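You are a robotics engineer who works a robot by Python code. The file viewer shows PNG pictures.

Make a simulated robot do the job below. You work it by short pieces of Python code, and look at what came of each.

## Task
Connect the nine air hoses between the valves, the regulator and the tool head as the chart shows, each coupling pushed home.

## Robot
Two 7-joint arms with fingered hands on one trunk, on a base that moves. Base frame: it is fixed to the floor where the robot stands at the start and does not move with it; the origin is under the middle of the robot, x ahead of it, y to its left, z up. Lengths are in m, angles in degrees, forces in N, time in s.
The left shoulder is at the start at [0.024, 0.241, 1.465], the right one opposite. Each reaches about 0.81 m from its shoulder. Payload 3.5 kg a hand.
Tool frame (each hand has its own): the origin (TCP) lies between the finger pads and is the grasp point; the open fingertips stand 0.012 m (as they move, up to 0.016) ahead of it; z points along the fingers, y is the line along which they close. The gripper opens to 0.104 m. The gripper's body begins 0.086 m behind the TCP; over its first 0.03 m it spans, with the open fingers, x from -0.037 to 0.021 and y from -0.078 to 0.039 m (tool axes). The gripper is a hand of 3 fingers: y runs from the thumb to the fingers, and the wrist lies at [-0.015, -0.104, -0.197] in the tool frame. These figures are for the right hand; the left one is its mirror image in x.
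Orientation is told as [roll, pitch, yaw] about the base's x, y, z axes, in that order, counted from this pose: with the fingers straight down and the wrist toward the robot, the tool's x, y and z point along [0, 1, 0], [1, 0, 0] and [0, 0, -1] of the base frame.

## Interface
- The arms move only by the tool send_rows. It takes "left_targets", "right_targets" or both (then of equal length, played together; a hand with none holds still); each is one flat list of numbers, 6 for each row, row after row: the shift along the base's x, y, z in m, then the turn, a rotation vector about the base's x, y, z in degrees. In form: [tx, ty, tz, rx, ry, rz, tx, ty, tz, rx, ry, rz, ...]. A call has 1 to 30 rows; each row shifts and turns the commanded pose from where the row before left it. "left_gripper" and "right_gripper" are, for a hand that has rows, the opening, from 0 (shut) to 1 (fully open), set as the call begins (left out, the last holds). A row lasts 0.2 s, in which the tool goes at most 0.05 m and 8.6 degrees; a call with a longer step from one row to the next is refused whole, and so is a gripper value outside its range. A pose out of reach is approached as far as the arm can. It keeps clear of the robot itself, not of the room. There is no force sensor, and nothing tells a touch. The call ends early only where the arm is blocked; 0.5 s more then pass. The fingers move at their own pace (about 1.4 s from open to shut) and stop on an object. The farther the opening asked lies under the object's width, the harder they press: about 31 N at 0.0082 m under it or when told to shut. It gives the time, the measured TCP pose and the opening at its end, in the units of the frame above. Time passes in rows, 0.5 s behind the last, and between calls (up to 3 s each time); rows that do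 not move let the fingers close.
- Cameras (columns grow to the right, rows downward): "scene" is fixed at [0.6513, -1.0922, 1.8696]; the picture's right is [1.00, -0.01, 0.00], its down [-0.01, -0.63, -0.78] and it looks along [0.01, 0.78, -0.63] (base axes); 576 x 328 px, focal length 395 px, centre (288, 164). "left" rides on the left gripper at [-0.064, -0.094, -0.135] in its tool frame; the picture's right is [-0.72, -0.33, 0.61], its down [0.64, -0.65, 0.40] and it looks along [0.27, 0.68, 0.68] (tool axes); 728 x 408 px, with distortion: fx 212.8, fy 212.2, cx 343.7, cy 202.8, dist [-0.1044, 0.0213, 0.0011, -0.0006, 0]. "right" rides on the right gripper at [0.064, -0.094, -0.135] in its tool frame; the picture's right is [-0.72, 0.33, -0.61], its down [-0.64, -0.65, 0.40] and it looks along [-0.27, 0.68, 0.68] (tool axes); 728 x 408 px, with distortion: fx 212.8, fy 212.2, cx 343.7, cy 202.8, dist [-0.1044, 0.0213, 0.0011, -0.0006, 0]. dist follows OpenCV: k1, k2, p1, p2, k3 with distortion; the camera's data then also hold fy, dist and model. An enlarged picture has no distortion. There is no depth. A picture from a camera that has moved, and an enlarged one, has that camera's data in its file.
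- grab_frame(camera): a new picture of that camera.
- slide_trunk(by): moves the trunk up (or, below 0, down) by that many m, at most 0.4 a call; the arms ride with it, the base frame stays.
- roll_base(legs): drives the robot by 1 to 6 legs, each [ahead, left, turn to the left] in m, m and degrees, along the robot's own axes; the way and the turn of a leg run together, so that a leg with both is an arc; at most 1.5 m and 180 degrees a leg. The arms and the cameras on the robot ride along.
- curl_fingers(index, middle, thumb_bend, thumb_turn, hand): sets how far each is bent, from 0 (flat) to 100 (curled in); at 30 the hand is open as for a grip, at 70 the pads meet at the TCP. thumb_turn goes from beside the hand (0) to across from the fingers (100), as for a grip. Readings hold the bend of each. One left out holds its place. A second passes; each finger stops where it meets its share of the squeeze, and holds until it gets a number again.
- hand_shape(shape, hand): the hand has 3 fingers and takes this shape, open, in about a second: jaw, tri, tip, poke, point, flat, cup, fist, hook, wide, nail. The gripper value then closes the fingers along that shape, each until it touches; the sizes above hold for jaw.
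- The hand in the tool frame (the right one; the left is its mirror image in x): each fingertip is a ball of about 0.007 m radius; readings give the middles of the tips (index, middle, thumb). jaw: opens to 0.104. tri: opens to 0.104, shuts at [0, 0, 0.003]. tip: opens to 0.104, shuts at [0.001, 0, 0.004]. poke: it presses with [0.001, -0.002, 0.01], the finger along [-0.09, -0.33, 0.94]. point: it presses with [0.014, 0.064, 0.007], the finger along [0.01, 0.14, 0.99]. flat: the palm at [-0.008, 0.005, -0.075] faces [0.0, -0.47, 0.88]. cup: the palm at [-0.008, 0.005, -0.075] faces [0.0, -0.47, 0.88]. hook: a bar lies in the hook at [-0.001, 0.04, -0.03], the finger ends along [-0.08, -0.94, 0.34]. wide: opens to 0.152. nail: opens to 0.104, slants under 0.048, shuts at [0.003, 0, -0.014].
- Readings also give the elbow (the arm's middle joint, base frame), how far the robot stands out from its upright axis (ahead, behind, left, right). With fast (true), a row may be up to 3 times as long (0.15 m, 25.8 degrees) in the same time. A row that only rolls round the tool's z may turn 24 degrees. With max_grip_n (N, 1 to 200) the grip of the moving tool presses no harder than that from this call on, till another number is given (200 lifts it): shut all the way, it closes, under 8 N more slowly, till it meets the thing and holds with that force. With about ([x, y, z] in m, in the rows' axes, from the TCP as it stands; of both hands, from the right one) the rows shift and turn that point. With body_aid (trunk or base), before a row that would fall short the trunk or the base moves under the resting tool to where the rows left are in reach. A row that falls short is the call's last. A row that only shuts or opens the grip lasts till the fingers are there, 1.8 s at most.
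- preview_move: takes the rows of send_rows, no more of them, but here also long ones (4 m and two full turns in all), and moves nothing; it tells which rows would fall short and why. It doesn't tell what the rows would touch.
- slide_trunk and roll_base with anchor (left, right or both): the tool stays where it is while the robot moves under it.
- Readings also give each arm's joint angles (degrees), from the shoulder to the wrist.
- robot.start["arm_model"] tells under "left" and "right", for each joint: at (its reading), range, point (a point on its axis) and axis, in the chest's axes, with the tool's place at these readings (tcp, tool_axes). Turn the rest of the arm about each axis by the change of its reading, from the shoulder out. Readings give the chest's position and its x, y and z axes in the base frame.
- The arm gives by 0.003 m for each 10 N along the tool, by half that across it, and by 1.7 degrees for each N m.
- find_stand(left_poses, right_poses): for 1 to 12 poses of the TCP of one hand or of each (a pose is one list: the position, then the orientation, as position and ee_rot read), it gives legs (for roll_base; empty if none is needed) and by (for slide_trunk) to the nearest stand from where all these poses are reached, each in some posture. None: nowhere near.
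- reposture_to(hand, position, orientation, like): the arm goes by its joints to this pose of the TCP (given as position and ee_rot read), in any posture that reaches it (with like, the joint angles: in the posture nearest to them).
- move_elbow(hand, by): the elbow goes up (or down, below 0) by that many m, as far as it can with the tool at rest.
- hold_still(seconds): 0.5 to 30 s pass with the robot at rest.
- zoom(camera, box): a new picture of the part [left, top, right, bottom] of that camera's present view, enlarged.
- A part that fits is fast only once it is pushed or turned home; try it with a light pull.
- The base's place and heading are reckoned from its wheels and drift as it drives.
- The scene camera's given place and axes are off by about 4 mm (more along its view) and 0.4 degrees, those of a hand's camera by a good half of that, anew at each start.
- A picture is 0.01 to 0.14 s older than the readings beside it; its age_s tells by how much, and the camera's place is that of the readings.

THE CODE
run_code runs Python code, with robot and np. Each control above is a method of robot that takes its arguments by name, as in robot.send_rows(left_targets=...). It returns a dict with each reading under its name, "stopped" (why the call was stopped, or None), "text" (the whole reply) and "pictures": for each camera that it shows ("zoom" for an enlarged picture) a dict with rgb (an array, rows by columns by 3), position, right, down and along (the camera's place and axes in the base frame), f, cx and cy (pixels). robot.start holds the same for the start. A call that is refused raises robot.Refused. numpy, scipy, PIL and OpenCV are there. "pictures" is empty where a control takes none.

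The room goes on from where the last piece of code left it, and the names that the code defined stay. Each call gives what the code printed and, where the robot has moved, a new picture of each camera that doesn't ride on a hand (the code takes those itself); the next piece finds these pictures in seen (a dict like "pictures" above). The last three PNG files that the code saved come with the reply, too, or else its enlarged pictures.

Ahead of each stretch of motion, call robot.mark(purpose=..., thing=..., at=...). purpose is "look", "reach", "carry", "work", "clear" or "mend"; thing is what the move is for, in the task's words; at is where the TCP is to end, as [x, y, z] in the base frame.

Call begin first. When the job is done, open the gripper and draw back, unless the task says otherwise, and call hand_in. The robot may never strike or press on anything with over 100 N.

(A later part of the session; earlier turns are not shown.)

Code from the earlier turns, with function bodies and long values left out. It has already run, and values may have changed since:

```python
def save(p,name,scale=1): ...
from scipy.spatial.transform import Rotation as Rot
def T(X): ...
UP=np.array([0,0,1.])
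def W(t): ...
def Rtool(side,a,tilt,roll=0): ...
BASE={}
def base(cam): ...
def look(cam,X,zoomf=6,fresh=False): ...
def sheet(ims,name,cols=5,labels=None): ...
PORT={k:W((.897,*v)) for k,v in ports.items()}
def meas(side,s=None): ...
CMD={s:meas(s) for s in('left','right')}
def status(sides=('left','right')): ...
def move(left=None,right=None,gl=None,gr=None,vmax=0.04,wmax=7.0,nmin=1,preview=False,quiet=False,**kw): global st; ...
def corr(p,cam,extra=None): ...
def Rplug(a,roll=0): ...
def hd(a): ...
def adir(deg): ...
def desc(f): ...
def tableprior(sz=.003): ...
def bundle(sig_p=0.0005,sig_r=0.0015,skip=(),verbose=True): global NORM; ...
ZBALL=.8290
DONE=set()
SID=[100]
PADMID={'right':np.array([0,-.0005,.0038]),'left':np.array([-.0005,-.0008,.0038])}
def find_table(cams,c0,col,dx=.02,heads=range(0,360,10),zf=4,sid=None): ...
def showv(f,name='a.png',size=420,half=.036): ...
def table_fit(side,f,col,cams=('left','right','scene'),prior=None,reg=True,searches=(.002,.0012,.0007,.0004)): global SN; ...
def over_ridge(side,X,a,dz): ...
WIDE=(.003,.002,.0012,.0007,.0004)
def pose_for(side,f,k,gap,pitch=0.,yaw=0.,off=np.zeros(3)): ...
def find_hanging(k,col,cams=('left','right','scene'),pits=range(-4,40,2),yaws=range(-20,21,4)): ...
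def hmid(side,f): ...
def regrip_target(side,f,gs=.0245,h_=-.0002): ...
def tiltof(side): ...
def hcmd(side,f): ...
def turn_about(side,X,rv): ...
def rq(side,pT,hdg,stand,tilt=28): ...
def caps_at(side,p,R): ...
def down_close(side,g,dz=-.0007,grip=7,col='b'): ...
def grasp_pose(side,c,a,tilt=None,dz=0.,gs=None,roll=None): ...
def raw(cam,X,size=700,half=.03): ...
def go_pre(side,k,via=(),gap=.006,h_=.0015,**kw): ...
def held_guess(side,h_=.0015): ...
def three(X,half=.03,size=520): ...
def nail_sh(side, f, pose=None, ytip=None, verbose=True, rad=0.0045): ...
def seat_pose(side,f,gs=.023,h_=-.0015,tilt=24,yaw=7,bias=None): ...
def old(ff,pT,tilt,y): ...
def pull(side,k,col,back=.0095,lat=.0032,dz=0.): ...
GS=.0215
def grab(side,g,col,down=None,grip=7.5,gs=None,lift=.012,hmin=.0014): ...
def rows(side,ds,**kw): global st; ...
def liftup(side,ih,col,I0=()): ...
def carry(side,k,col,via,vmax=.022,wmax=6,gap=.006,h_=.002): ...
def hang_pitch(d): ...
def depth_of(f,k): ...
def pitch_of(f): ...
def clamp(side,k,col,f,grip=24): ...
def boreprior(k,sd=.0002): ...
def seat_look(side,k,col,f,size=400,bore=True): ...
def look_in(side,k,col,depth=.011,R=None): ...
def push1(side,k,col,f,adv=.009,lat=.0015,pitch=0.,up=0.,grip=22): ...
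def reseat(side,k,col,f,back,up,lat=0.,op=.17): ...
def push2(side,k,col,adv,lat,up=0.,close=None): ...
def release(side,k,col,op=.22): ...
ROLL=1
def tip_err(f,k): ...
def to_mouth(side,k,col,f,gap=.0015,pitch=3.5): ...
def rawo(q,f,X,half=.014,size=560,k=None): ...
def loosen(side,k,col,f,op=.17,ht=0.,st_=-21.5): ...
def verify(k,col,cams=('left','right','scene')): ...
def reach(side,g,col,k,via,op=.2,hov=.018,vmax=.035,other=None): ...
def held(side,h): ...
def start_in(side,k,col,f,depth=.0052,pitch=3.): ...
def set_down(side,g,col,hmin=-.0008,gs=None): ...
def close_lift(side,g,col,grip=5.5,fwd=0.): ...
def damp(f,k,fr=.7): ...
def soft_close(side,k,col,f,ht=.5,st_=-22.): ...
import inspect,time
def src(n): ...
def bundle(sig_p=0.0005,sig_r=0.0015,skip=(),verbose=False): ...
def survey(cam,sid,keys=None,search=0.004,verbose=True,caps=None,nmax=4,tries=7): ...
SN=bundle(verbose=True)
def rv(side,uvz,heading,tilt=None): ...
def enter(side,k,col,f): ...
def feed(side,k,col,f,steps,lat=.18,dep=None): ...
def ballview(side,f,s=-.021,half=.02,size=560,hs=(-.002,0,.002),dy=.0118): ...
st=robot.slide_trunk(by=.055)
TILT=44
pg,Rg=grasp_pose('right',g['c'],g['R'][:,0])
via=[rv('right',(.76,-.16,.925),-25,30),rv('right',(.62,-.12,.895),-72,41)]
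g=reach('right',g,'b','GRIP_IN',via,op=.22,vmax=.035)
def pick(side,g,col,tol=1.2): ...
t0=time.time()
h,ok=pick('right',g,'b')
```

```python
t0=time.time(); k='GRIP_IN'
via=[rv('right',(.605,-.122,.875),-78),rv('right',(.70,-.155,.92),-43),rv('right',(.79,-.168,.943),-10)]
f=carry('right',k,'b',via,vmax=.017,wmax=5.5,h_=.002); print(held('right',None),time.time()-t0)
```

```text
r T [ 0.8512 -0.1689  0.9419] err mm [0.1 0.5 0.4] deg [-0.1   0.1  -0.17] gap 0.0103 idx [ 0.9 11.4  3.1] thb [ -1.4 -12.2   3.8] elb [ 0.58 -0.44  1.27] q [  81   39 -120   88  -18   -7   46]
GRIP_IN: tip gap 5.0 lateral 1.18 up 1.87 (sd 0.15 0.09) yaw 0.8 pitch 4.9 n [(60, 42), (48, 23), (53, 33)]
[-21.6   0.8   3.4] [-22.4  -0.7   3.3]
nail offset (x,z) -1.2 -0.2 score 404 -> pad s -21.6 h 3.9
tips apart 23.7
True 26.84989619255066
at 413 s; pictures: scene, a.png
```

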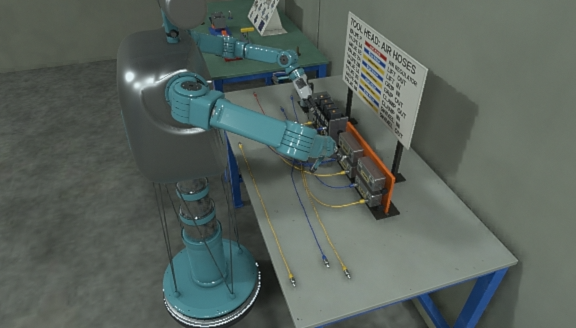

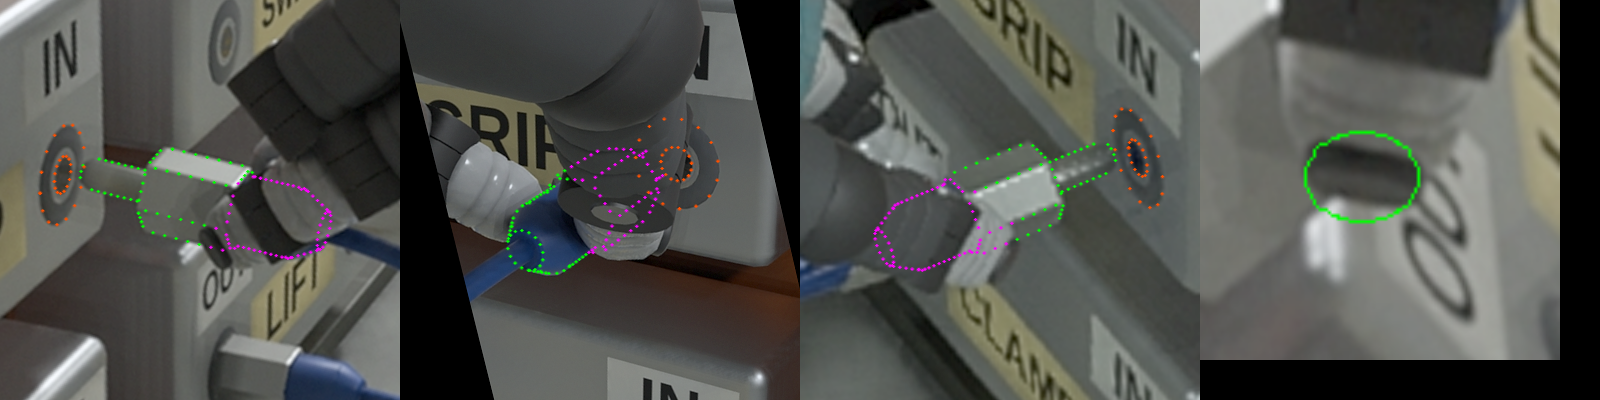

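```python
def enter(side,k,col,f):
    f=to_mouth(side,k,col,f,gap=.0012,pitch=3); e=tip_err(f,k); print('err',e)
    if np.hypot(e[1],e[2])>1.9 or not held(side,None): print('HOLD'); f['bad']=1; return f
    f=start_in(side,k,col,damp(f,k,.75),depth=.0038,pitch=3); d=depth_of(f,k)
    if .0015<d<.0029 and held(side,None):
        rows(side,[NORM*min(.0035-d,.0016)]); f=seat_look(side,k,col,dict(c=f['c']+NORM*(.003-d),R=f['R']))
    return f
t0=time.time()
f=enter('right',k,'b',f); print(depth_of(f,k),time.time()-t0)
```

```text
r T [ 0.8559 -0.171   0.9414] err mm [ 0.8 -1.   0.4] deg [-0.03 -0.24 -0.2 ] gap 0.0103 idx [ 0.9 11.4  3.1] thb [ -1.4 -12.2   3.8] elb [ 0.58 -0.43  1.27] q [  82   37 -121   87  -16   -6   47]
GRIP_IN: tip gap 1.3 lateral -0.02 up 0.27 (sd 0.16 0.09) yaw 0.1 pitch 3.6 n [(66, 50), (53, 26), (52, 33)]
[-20.7  -0.3   3.2] [-22.2  -0.6   3.4]
nail offset (x,z) -0.4 0.0 score 388 -> pad s -21.1 h 3.4
err [ 1.3232 -0.0176  0.2727]
tips apart 23.7
r T [ 0.8631 -0.1711  0.9422] err mm [ 2.9 -1.1  0.8] deg [ 0.27 -0.25  0.04] gap 0.0103 idx [0.8 8.4 3.5] thb [-1.6 -9.5  2.3] elb [ 0.59 -0.43  1.27] q [  83   37 -121   85  -16   -4   47]
GRIP_IN: tip gap -3.7 lateral 0.28 up 0.16 (sd 0.18 0.16) yaw 4.0 pitch 2.9 n [(68, 9), (50, 2), (48, 7)]
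[-20.1   0.9   3.1] [-22.2   1.7   3.4]
nail offset (x,z) 0.4 0.0 score 387 -> pad s -18.7 h 3.3
0.0037445235299662445 47.37281918525696
at 415 s; pictures: scene, a.png
```

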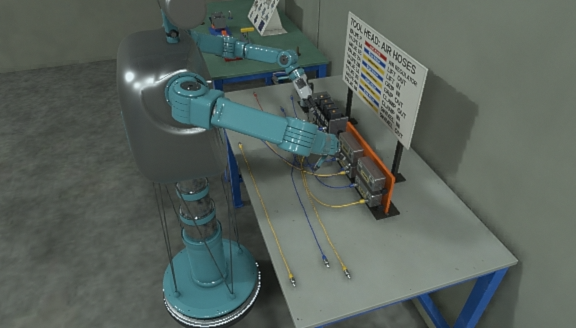

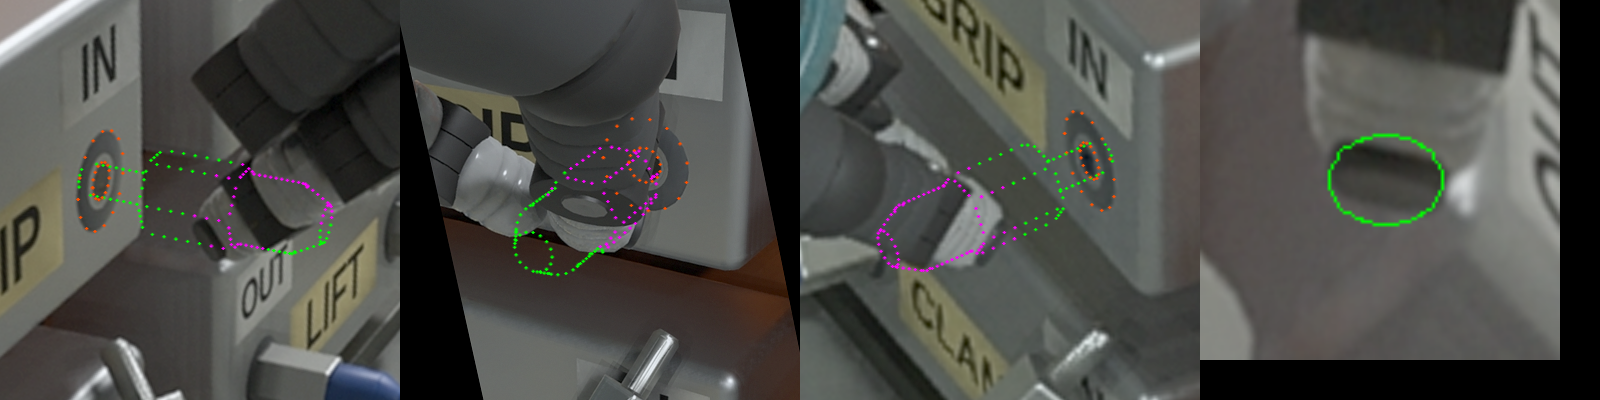

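```python
X=W((.865,-.17,.885))
sheet([raw('left',X,half=.075,size=640),raw('scene',X,half=.075,size=640)],'a.png',2)
p=look('right',X,2); save(p,'b.png',1.5)
```

```text
at 415 s; pictures: a.png, b.png
```

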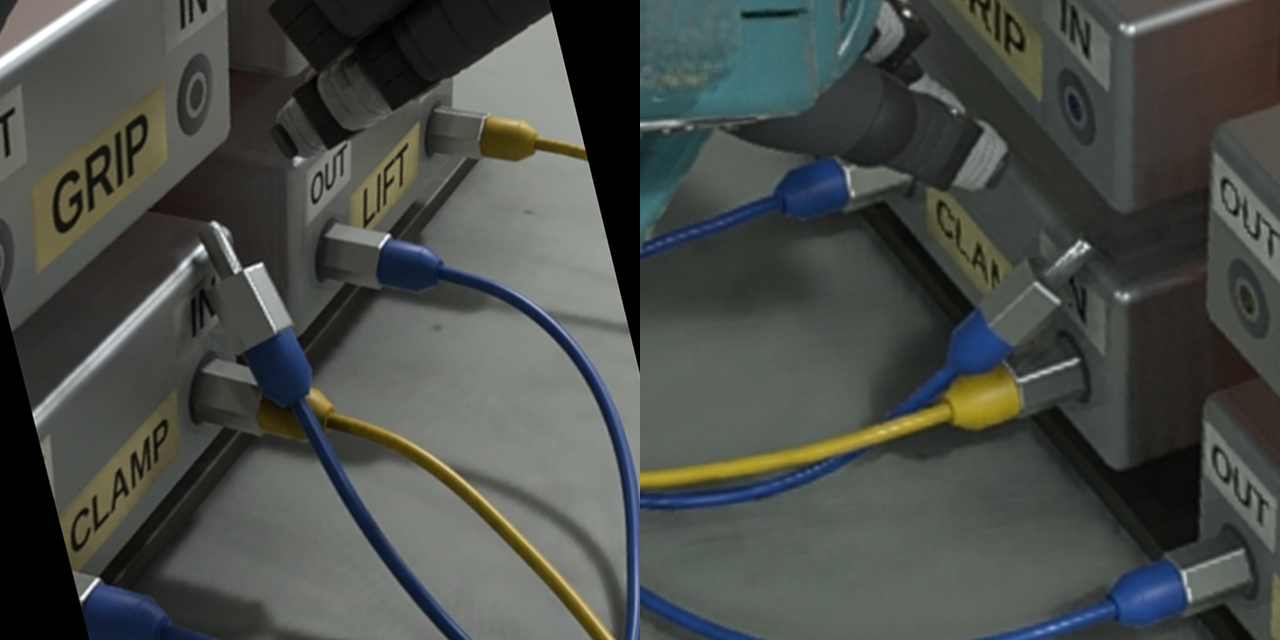

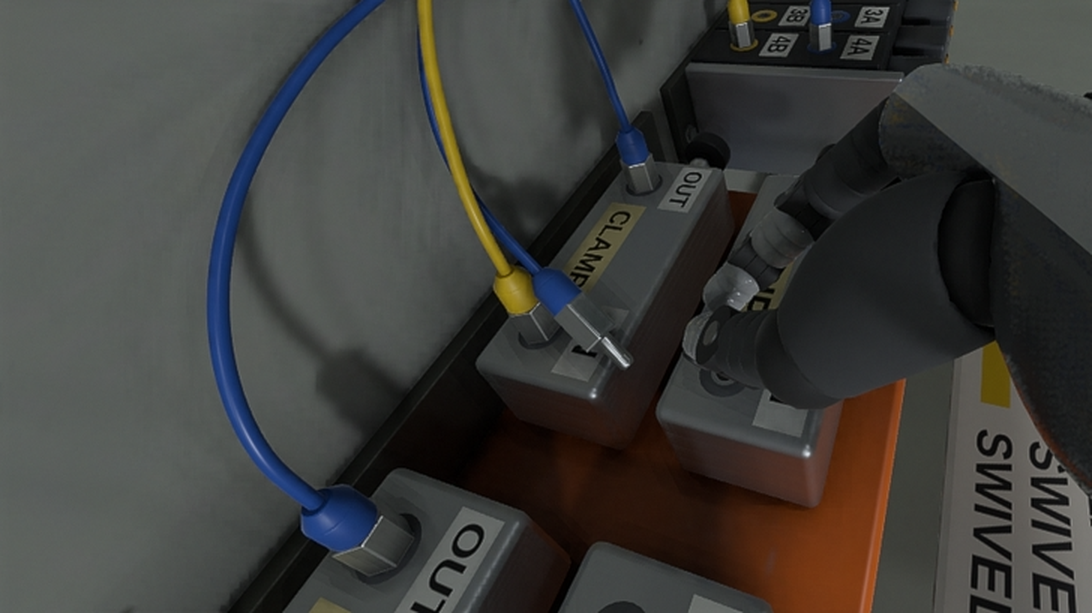

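```python
def tri(obs):
    A=np.zeros((3,3));b=np.zeros(3)
    for c,d in obs:
        d=d/np.linalg.norm(d); M=np.eye(3)-np.outer(d,d); A+=M; b+=M@c
    return np.linalg.solve(A,b)
def rawray(cam,X,px,half,size):
    q=corr(BASE.get(cam) or base(cam),cam,SN.get(('m%d'%SID[0],cam))); d=X-q['position']; d/=np.linalg.norm(d); r=np.cross(d,UP); r/=np.linalg.norm(r); up=np.cross(r,d)
    P=X+(px[0]/size*2-1)*half*r-(px[1]/size*2-1)*half*up; return q['position'],P-q['position']
tip=tri([rawray('left',X,(209,227),.075,640),rawray('scene',X,(1086-640,248),.075,640)])
end=tri([rawray('left',X,(296,400),.075,640),rawray('scene',X,(958-640,368),.075,640)])
a=(tip-end)/np.linalg.norm(tip-end); print(T(tip),T(end),np.linalg.norm(tip-end))
g=table_fit('right',dict(c=tip-a*.014,R=Rplug(a)),'b',searches=WIDE); showv(g,'a.png',size=450)
B=g['c']-g['R'][:,0]*.0215; print(T(B),T(B-PORT['CLAMP_IN']))
```

```text
[ 0.8956 -0.1763  0.9002] [ 0.8682 -0.164   0.8653] 0.04605253888223168
c [ 0.888  -0.1725  0.8905] head -23.3 pitch 48.6 roll 11.4 n [(131, 66), (128, 78), (128, 56)] sd [0.04 0.05 0.04] [array([18.8, -0.3, 51. ]), array([ 25.7, -16.5,  46.8])]
[ 0.875  -0.1669  0.8744] [-0.0204  0.0036  0.0152]
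at 415 s; pictures: a.png
```

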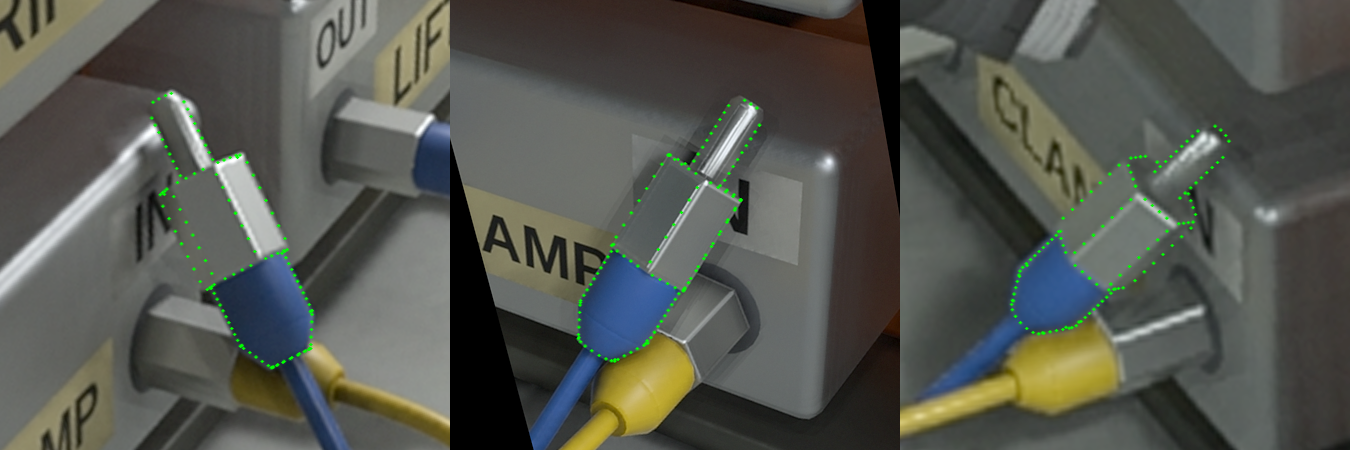

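```python
ah=adir(hd(g['R'][:,0])); Rg=Rtool('right',ah,64,0); Rp=Rplug(g['R'][:,0])
pg=B+Rp[:,2]*.0005-Rg@PADMID['right']-W((.001,-.0005,.0003))
robot.mark(purpose='mend',thing='blue hose coupling for GRIP IN',at=[float(x) for x in pg])
pc,Rc=CMD['right']
wp=[(pc-NORM*.022-UP*.012,Rtool('right',adir(-10),54)),(pg+Rp[:,2]*.025,Rg),(pg+Rp[:,2]*.008,Rg),(pg,Rg)]
r=move(right=wp,preview=True,vmax=.01,wmax=4)
if 'every row' in r['text']:
    move(right=wp,gr=.21,max_grip_n=200,vmax=.01,wmax=4)
    g=table_fit('right',g,'b'); print(hcmd('right',g),hmid('right',g)); r_,im=nail_sh('right',g)
    sheet(ballview('right',g,size=480,dy=.0185,half=.028),'a.png',3)
```

```text
11 rows; every row is in reach
right fingertips at the last pose, as now bent (base frame): [[0.885, 0.109, 0.873], [0.841, 0.101, 0.905], [0.883, 0.093, 0.875]]
r T [ 0.8725 -0.1629  0.8761] err mm [1.8 1.6 0. ] deg [-0.12 -0.28 -0.17] gap 0.0204 idx [ 0.3 17.3  4. ] thb [  0.3 -19.    3.2] elb [ 0.57 -0.37  1.16] q [  59   24 -112   74  -36  -47   52]
c [ 0.8881 -0.1728  0.8904] head -24.6 pitch 47.9 roll 12.8 n [(44, 32), (57, 42), (103, 33)] sd [0.07 0.07 0.07] [array([-22.4,  20.8,   0.2]), array([-22.1, -15.5,   0.4])]
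[-22.2  -0.4   1.2] [-21.9   3.    0.2]
nail offset (x,z) 2.4 -3.8 score 238 -> pad s -26.0 h 3.6
at 418 s; pictures: scene, a.png
```

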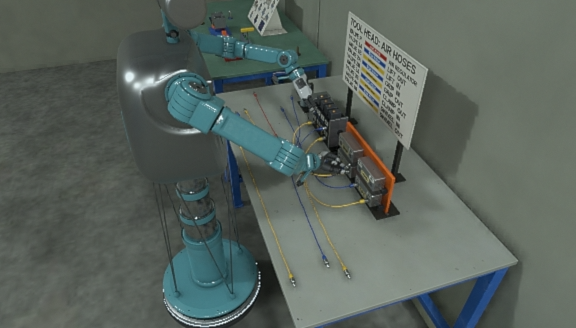

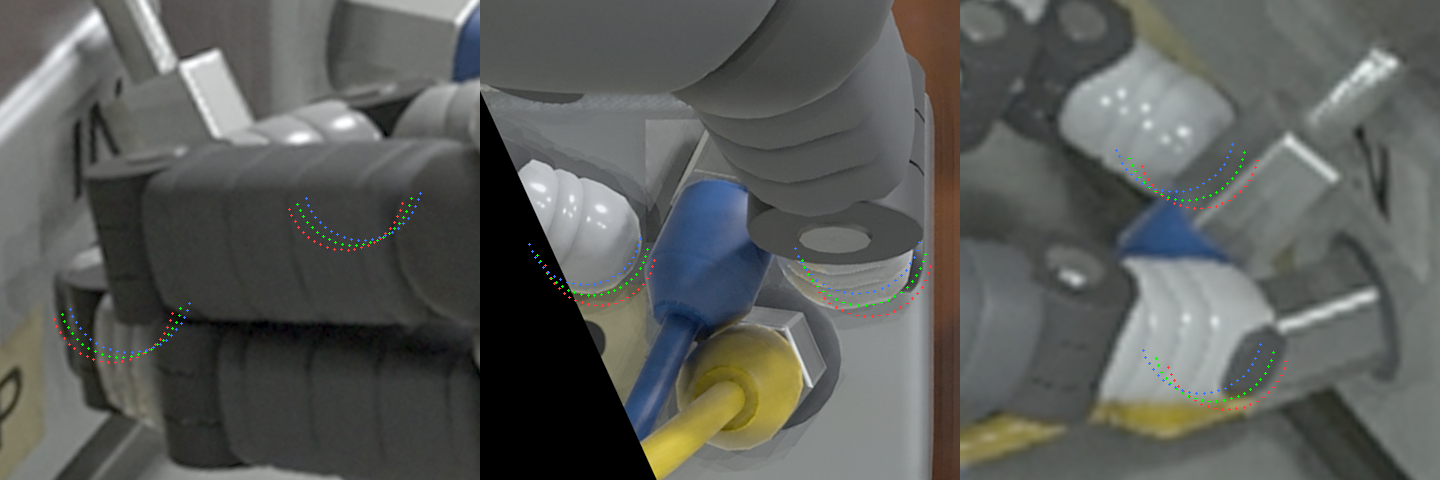

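```python
Rp=Rplug(g['R'][:,0])
rows('right',[-Rp[:,1]*.0019],right_gripper=.17)
rows('right',[np.zeros(3)]*3,right_gripper=0.,max_grip_n=6.5)
h=table_fit('right',g,'b',searches=WIDE); print(hcmd('right',h),hmid('right',h),held('right',h))
sheet(ballview('right',h,size=480,half=.028),'a.png',3)
```

```text
r T [ 0.8713 -0.1648  0.8768] err mm [1.4 1.3 0.7] deg [-0.12 -0.28 -0.27] gap 0.0187 idx [ 0.8 15.2  4.5] thb [ -0.3 -14.9   2.5] elb [ 0.57 -0.37  1.16] q [  59   25 -112   75  -36  -47   52]
r T [ 0.8714 -0.1647  0.8768] err mm [1.5 1.4 0.7] deg [-0.12 -0.28 -0.27] gap 0.011 idx [ 1.1 10.4  3.8] thb [ -0.5 -12.8   3.5] elb [ 0.57 -0.37  1.16] q [  59   25 -112   75  -36  -47   52]
c [ 0.8875 -0.1729  0.8903] head -23.3 pitch 47.4 roll 8.6 n [(42, 22), (48, 32), (84, 28)] sd [0.09 0.09 0.1 ] [array([-20.8,  11.6,  -0.4]), array([-19.5, -11.6,   0.5])]
tips apart 23.3
[-21.8  -1.6   0.7] [-19.8   0.7  -0. ] True
at 420 s; pictures: scene, a.png
```

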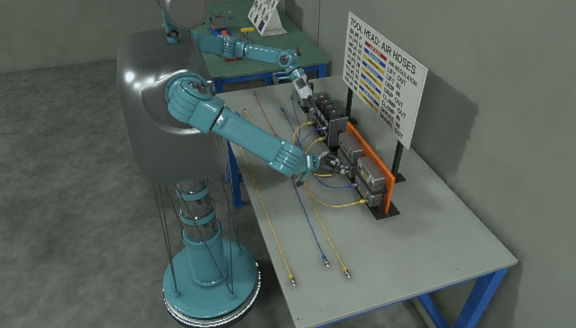

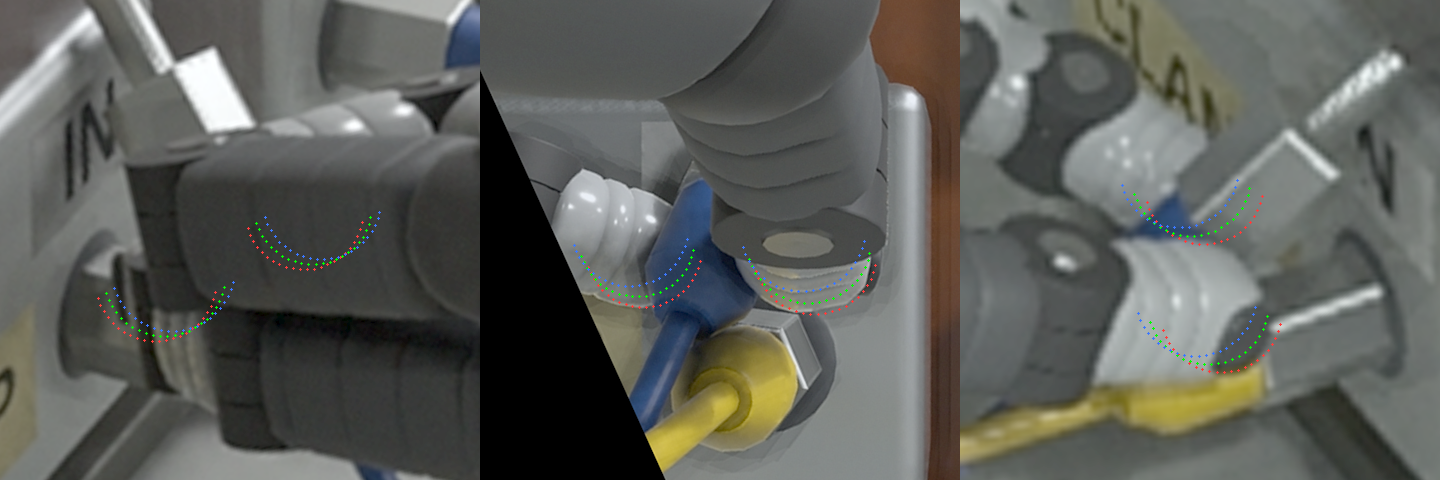

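```python
t0=time.time(); k='GRIP_IN'
t1,pred=pose_for('right',h,k,.007,pitch=3); pc,Rc=CMD['right']
from scipy.spatial.transform import Slerp
def mixR(A,B_,t): return Slerp([0,1],Rot.from_matrix([A,B_]))(t).as_matrix()
wp=[(pc-NORM*.014+UP*.010,Rc),(t1[0]-NORM*.014-UP*.03,mixR(Rc,t1[1],.55)),(t1[0]-NORM*.008,t1[1]),t1]
robot.mark(purpose='carry',thing='blue hose coupling to GRIP IN',at=[float(x) for x in t1[0]])
r=move(right=wp,preview=True,vmax=.009,wmax=4.5)
if 'every row' in r['text']:
    move(right=wp,vmax=.009,wmax=4.5)
    f=seat_look('right',k,'b',dict(c=pred[0],R=pred[1]),bore=False); print(held('right',None),time.time()-t0)
```

```text
14 rows; every row is in reach
right fingertips at the last pose, as now bent (base frame): [[0.862, 0.098, 0.933], [0.853, 0.092, 0.992], [0.869, 0.077, 0.939]]
r T [ 0.8513 -0.1699  0.9389] err mm [ 0.4  0.3 -0.6] deg [-0.18 -0.22 -0.03] gap 0.0092 idx [1.9 5.  1.7] thb [ 1.7 -7.4  1.5] elb [ 0.58 -0.4   1.2 ] q [ 64  30 -77  73  77 -51 -60]
GRIP_IN: tip gap 8.5 lateral 4.59 up 1.36 (sd 0.60 0.37) yaw 7.1 pitch 6.1 n [(56, 5), (17, 5), (62, 5)]
[-21.1  -1.4   1.7] [-21.2  -1.8   1.6]
nail offset (x,z) -2.0 1.0 score 463 -> pad s -17.8 h -2.2
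tips apart 12.4
False 39.63632154464722
at 425 s; pictures: scene, a.png
```

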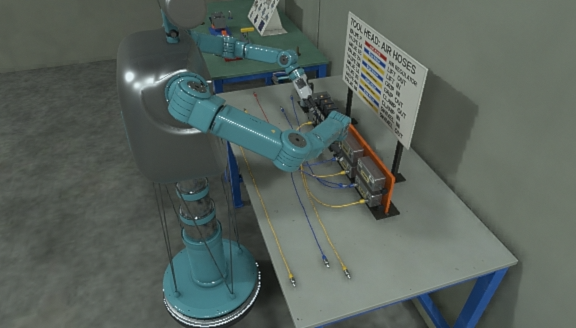

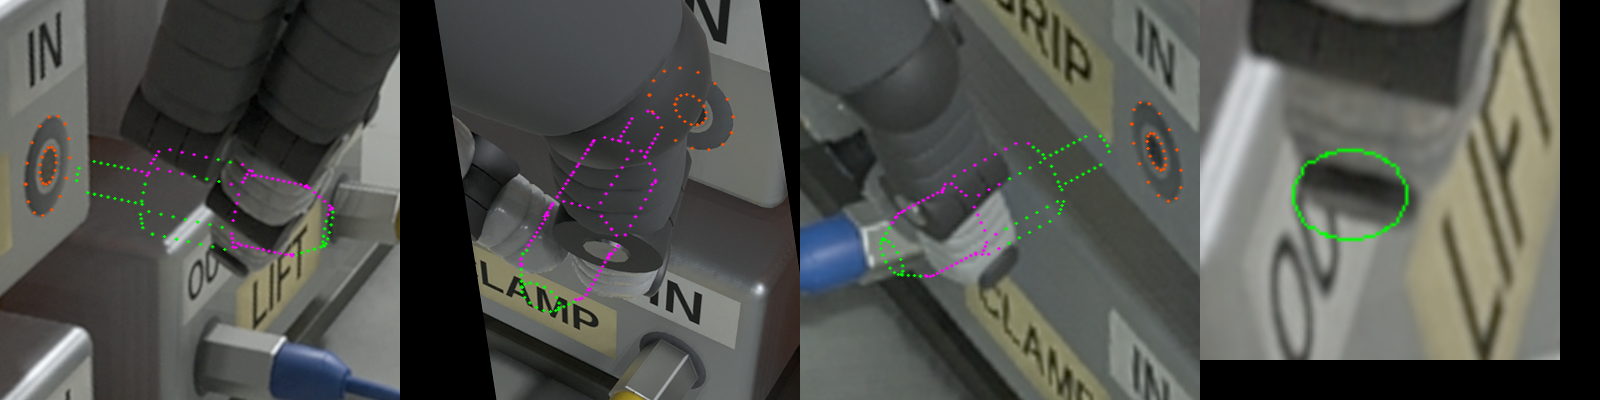

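```python
X=W((.83,-.15,.84))
sheet([raw('left',X,half=.11,size=700),raw('scene',X,half=.11,size=700)],'a.png',2)
p=look('right',X,1.7); save(p,'b.png',1.5)
```

```text
at 425 s; pictures: a.png, b.png
```

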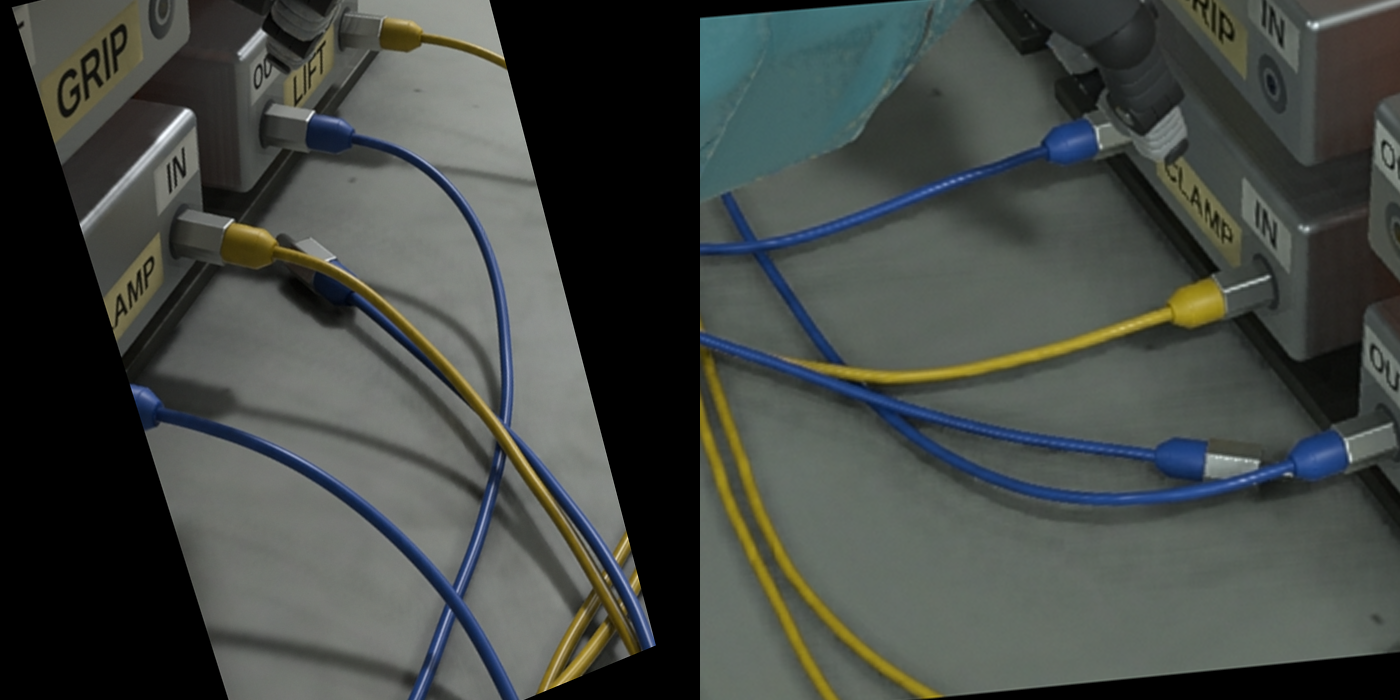

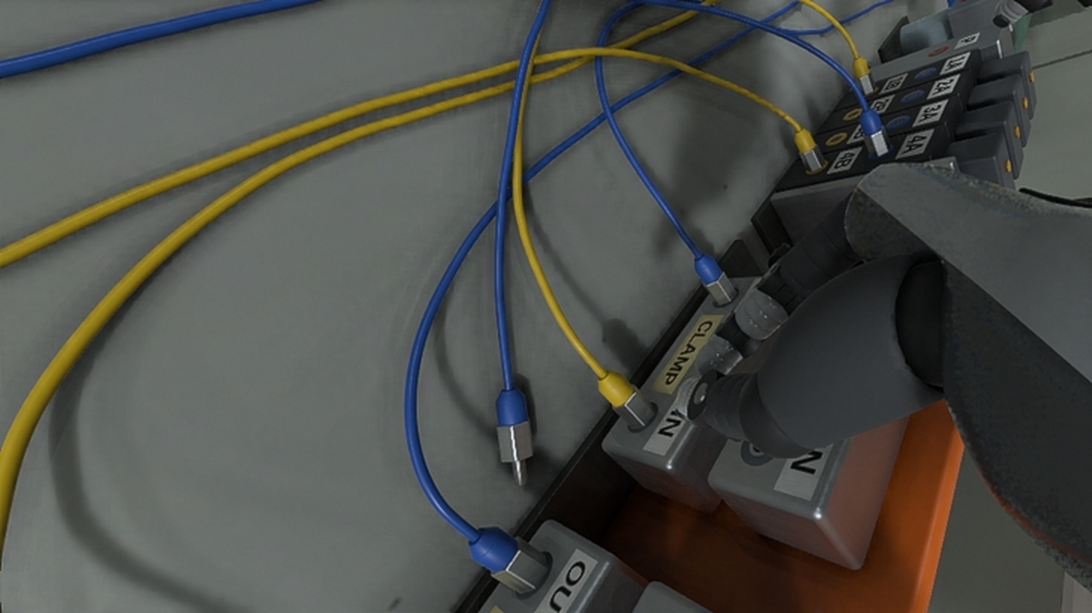

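```python
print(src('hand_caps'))
Bc=tri([rawray('left',X,(335,285),.11,700),rawray('scene',X,(1182-700,458),.11,700)]); print(T(Bc))
g=find_table(['left','scene','right'],Bc,'b',dx=.006,heads=list(range(-70,-9,10)),zf=6)
g=table_fit('right',g,'b',prior=tableprior(.0012)); showv(g,'a.png',size=450)
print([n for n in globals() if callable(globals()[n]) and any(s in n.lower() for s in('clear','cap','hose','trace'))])
```

```text
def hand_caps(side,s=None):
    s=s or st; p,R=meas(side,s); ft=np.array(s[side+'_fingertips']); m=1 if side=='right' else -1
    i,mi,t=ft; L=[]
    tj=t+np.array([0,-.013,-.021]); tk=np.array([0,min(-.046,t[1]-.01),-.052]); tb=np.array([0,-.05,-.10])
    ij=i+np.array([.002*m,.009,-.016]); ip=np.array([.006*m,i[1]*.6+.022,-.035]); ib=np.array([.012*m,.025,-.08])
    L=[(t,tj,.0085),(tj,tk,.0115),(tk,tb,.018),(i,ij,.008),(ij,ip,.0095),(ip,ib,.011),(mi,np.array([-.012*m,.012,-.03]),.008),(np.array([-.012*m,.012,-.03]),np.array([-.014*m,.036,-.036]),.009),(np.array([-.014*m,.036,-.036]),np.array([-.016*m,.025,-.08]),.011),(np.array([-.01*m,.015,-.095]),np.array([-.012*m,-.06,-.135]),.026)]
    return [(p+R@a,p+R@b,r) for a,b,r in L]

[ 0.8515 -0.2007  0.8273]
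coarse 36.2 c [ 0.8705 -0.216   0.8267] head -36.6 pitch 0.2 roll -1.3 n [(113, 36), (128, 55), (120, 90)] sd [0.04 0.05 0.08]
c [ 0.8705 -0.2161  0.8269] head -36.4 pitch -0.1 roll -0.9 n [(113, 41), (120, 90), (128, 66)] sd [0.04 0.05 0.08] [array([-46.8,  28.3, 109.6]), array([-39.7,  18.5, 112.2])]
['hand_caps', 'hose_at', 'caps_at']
at 425 s; pictures: a.png
```

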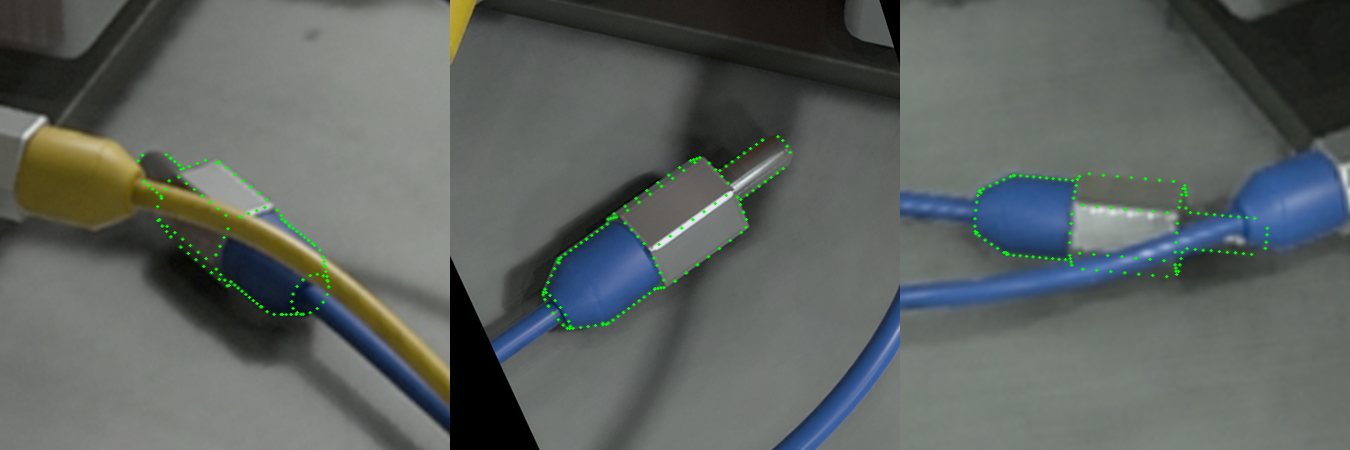

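```python
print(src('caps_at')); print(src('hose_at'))
def caps_pose(side,p,R,yo=.018):
    m=1 if side=='right' else -1
    s={side+'_fingertips':[[0,yo,.0037],[-.012*m,.0,-.058],[0,-yo,.003]]}
    ft=np.array(st[side+'_fingertips']); i=np.array([0,yo,.0037]); t=np.array([0,-yo,.003]); mi=ft[1]
    tj=t+np.array([0,-.013,-.021]); tk=np.array([0,min(-.046,t[1]-.01),-.052]); tb=np.array([0,-.05,-.10])
    ij=i+np.array([.002*m,.009,-.016]); ip=np.array([.006*m,i[1]*.6+.022,-.035]); ib=np.array([.012*m,.025,-.08])
    L=[(t,tj,.0085),(tj,tk,.0115),(tk,tb,.018),(i,ij,.008),(ij,ip,.0095),(ip,ib,.011),(mi,np.array([-.012*m,.012,-.03]),.008),(np.array([-.012*m,.012,-.03]),np.array([-.014*m,.036,-.036]),.009),(np.array([-.014*m,.036,-.036]),np.array([-.016*m,.025,-.08]),.011),(np.array([-.01*m,.015,-.095]),np.array([-.012*m,-.06,-.135]),.026)]
    return [(p+R@a,p+R@b,r) for a,b,r in L]
def capdist(caps,P,r0):
    best=(9,None)
    for j,(a,b,r) in enumerate(caps):
        t=np.clip((P-a)@(b-a)/((b-a)@(b-a)),0,1); d=(np.linalg.norm(P-a-t[:,None]*(b-a),axis=1)-r-r0).min()
        if d<best[0]: best=(d,j)
    return round(best[0]*1000,1),best[1]
def plugpts(k): return np.array([PORT[k]-NORM*t for t in np.arange(0,.029,.002)])
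def stub(k,L=.05): return np.array([PORT[k]-NORM*(.033+t)-UP*(t*t*3.2) for t in np.arange(0,L,.004)])
def clear_rep(side,p,R,ks,yo=.018):
    c=caps_pose(side,p,R,yo); face=min(min((PORT['CLAMP_IN']-a)@NORM,(PORT['CLAMP_IN']-b)@NORM)-r for a,b,r in c[:9])
    return ' '.join('%s plug %s hose %s'%(k,capdist(c,plugpts(k),.007),capdist(c,stub(k),.002)) for k in ks)+' face %.0f'%(face*1000)
for tl in(10,20,30,44,52):
  for dh in(0,12):
    pg,Rg=grasp_pose('right',g['c'],g['R'][:,0],tilt=tl); Rg2=Rtool('right',adir(hd(g['R'][:,0])+dh),tl,1); pg=pg+Rg@PADMID['right']-Rg2@PADMID['right']
    print(tl,dh,clear_rep('right',pg,Rg2,['CLAMP_IN','LIFT_OUT'],.016))
```

```text
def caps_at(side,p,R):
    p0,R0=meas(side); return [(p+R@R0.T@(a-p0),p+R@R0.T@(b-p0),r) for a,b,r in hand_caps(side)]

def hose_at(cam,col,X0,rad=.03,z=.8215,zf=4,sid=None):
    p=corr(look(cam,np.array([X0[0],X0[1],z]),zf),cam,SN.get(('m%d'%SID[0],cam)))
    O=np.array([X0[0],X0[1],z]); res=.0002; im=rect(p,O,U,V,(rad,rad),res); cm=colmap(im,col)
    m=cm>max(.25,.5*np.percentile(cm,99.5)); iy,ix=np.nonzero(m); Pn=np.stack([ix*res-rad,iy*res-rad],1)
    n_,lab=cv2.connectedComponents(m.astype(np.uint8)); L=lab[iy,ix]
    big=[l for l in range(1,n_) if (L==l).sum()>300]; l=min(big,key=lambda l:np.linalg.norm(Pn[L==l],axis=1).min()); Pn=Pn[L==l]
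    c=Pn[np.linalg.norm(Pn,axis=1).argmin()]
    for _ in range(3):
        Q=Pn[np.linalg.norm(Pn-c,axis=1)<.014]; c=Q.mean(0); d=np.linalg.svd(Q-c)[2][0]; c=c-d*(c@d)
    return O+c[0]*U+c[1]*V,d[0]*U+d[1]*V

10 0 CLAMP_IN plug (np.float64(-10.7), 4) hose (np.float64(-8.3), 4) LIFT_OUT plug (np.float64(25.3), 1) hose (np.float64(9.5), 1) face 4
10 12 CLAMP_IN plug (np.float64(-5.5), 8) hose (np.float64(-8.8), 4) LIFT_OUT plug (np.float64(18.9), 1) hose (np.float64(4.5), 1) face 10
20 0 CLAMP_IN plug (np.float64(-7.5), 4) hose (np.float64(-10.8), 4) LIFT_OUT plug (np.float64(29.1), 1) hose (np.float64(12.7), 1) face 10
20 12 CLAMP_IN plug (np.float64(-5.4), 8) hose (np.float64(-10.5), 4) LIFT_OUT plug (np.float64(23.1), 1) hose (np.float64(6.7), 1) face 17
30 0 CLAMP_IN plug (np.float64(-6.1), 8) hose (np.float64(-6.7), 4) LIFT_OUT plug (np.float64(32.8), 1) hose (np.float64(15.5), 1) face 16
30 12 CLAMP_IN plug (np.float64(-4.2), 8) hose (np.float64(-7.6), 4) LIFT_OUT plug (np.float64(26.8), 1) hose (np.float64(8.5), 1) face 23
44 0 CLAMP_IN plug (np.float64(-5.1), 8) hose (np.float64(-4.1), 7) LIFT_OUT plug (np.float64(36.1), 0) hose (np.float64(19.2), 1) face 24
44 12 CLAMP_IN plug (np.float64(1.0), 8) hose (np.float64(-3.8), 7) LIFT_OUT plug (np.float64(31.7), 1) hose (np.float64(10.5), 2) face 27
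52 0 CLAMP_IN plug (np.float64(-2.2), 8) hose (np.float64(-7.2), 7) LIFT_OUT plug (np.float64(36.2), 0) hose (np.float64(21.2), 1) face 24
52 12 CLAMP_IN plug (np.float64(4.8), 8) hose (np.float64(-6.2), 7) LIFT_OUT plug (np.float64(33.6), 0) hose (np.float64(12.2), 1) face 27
at 425 s; pictures: none, as the robot has not moved
```

```python
YAWOFF=15.
def grasp_pose(side,c,a,tilt=None,dz=0.,gs=None,roll=None):
    a=np.array([a[0],a[1],0]);a/=np.linalg.norm(a); R=Rtool(side,adir(hd(a)+YAWOFF),tilt or TILT,(ROLL if roll is None else roll)*(1 if side=='right' else -1)); g=c-a*(gs or GS); g=np.array([g[0],g[1],ZBALL+dz])
    return g-R@PADMID[side],R
TILT=48; GS=.022
pg,Rg=grasp_pose('right',g['c'],g['R'][:,0]); print(clear_rep('right',pg,Rg,['CLAMP_IN','LIFT_OUT'],.017))
via=[rv('right',(.835,-.195,.905),-12,38)]
pg,Rg=grasp_pose('right',g['c'],g['R'][:,0])
robot.mark(purpose='mend',thing='blue hose coupling for GRIP IN',at=[float(x) for x in pg])
move(right=via+[(pg+UP*.035-NORM*.004,Rg),(pg+UP*.016,Rg)],gr=.2,max_grip_n=200,vmax=.014,wmax=4)
g=table_fit('right',g,'b',prior=tableprior(.0012),searches=WIDE); print(hcmd('right',g),hmid('right',g)); showv(g,'a.png',size=450)
sheet(three(meas('right')[0],half=.055),'b.png',3)
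```

```text
CLAMP_IN plug (np.float64(5.1), 8) hose (np.float64(-4.7), 7) LIFT_OUT plug (np.float64(31.8), 1) hose (np.float64(8.9), 2) face 28
r T [ 0.8521 -0.2015  0.85  ] err mm [1.8 0.1 2.4] deg [ 0.45 -0.5   0.06] gap 0.018 idx [-0.3 16.2  4. ] thb [  0.4 -17.9   3.2] elb [ 0.46 -0.39  1.08] q [ 26  28 -51  77   6 -19 -25]
c [ 0.8702 -0.2165  0.8272] head -37.6 pitch 0.7 roll -0.1 n [(43, 13), (105, 55), (79, 25)] sd [0.08 0.15 0.1 ] [array([-24.5,  16.6,  20.8]), array([-15.9, -16.4,  19.8])]
[-21.6  -0.2  18.4] [-20.1   0.5  20.2]
at 428 s; pictures: scene, a.png, b.png
```

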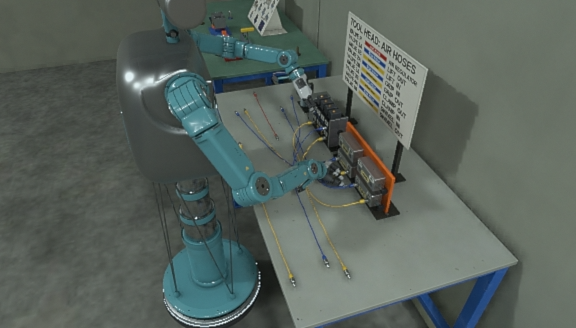

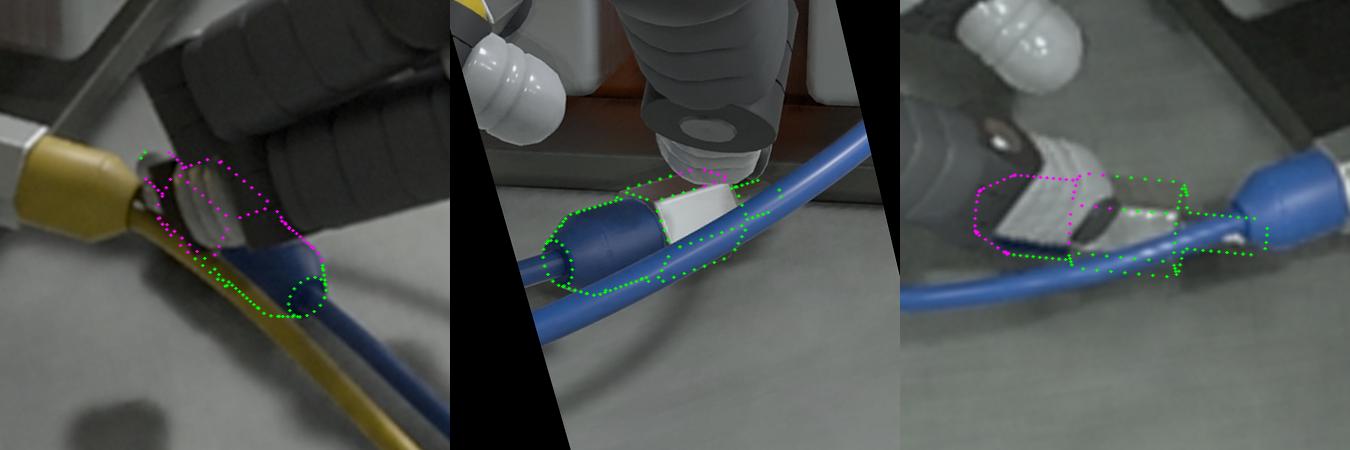

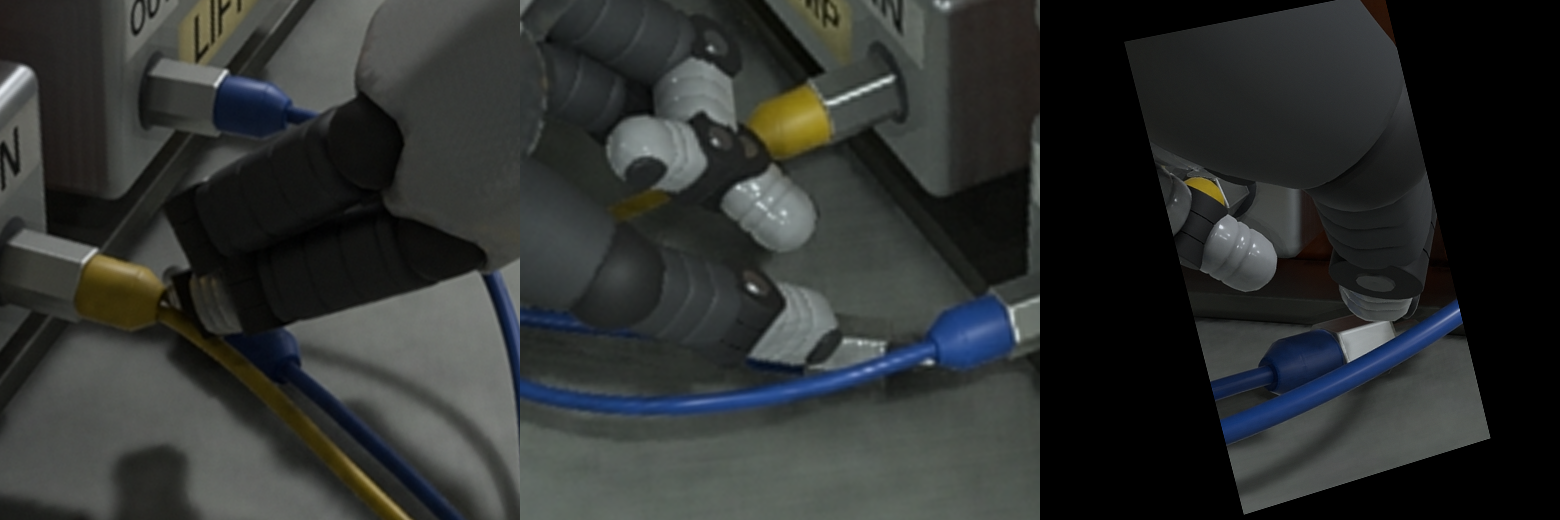

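```python
def pick(side,g,col,tol=1.2,pre=.15):
    g=set_down(side,g,col); s0=-GS*1000-.3
    a=hmid(side,g)*.7+hcmd(side,g)*.3; d=np.zeros(3)
    if abs(a[1])>tol or abs(a[0]-s0)>1.8:
        Rp=Rplug(adir(hd(g['R'][:,0]))); d=Rp@np.array([(s0-a[0])*.8 if abs(a[0]-s0)>1.8 else 0,-a[1]*.8 if abs(a[1])>tol else 0,0])/1000
        print('trim',(T(d)*1000).round(1))
    rows(side,[d],**{side+'_gripper':pre})
    h=close_lift(side,g,col); ok=held(side,h); return h,ok
GS=.0228
t0=time.time()
h,ok=pick('right',g,'b',pre=.165); print(ok,time.time()-t0)
sheet(ballview('right',h,size=450,half=.025,s=-.0225),'b.png',3)
```

```text
shift [ -2.3   0.8 -21.2]
r T [ 0.849  -0.2002  0.8298] err mm [0.9 0.6 3.4] deg [ 0.29 -0.34  0.02] gap 0.0213 idx [-0.8 17.6  4.6] thb [ -1.5 -17.5   3.8] elb [ 0.46 -0.38  1.07] q [ 25  25 -49  73   3 -17 -25]
c [ 0.8705 -0.2159  0.827 ] head -35.9 pitch -0.4 roll -1.2 n [(55, 27), (96, 48)] sd [0.11 0.28 0.2 ] [array([-26.4,  18.1,   0.6]), array([-18.5, -16.2,   0.8])]
open [-24.   -0.9  -3. ] [-23.4   0.2   0.1]
r T [ 0.8494 -0.1997  0.8288] err mm [1.4 1.  2.4] deg [ 0.39 -0.38  0.12] gap 0.0152 idx [ 1.3 11.4  3.3] thb [ -1.2 -12.1   2.7] elb [ 0.46 -0.38  1.08] q [ 25  25 -49  73   3 -17 -25]
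r T [ 0.8493 -0.1995  0.8291] err mm [1.3 1.3 2.2] deg [ 0.39 -0.38  0.12] gap 0.0111 idx [ 1.5 12.3  3.9] thb [ -1.  -11.6   2.3] elb [ 0.46 -0.38  1.08] q [ 25  25 -49  73   3 -17 -25]
r T [ 0.8489 -0.1994  0.8419] err mm [ 0.8  1.3 -1. ] deg [-0.04 -0.09  0.02] gap 0.0086 idx [ 1.5 12.3  3.9] thb [  0.6 -12.3   2.9] elb [ 0.46 -0.39  1.08] q [ 25  26 -49  76   4 -20 -25]
c [ 0.8716 -0.2152  0.84  ] head -33.9 pitch 4.7 roll -3.1 n [(5, 3), (33, 17), (98, 49)] sd [0.14 0.14 0.13] [array([-27.8,  12.6,   0.3]), array([-23.1, -11.6,   0.8])]
[-24.3   0.2   1. ]
tips apart 24.6
True 62.02083611488342
at 433 s; pictures: scene, a.png, b.png
```

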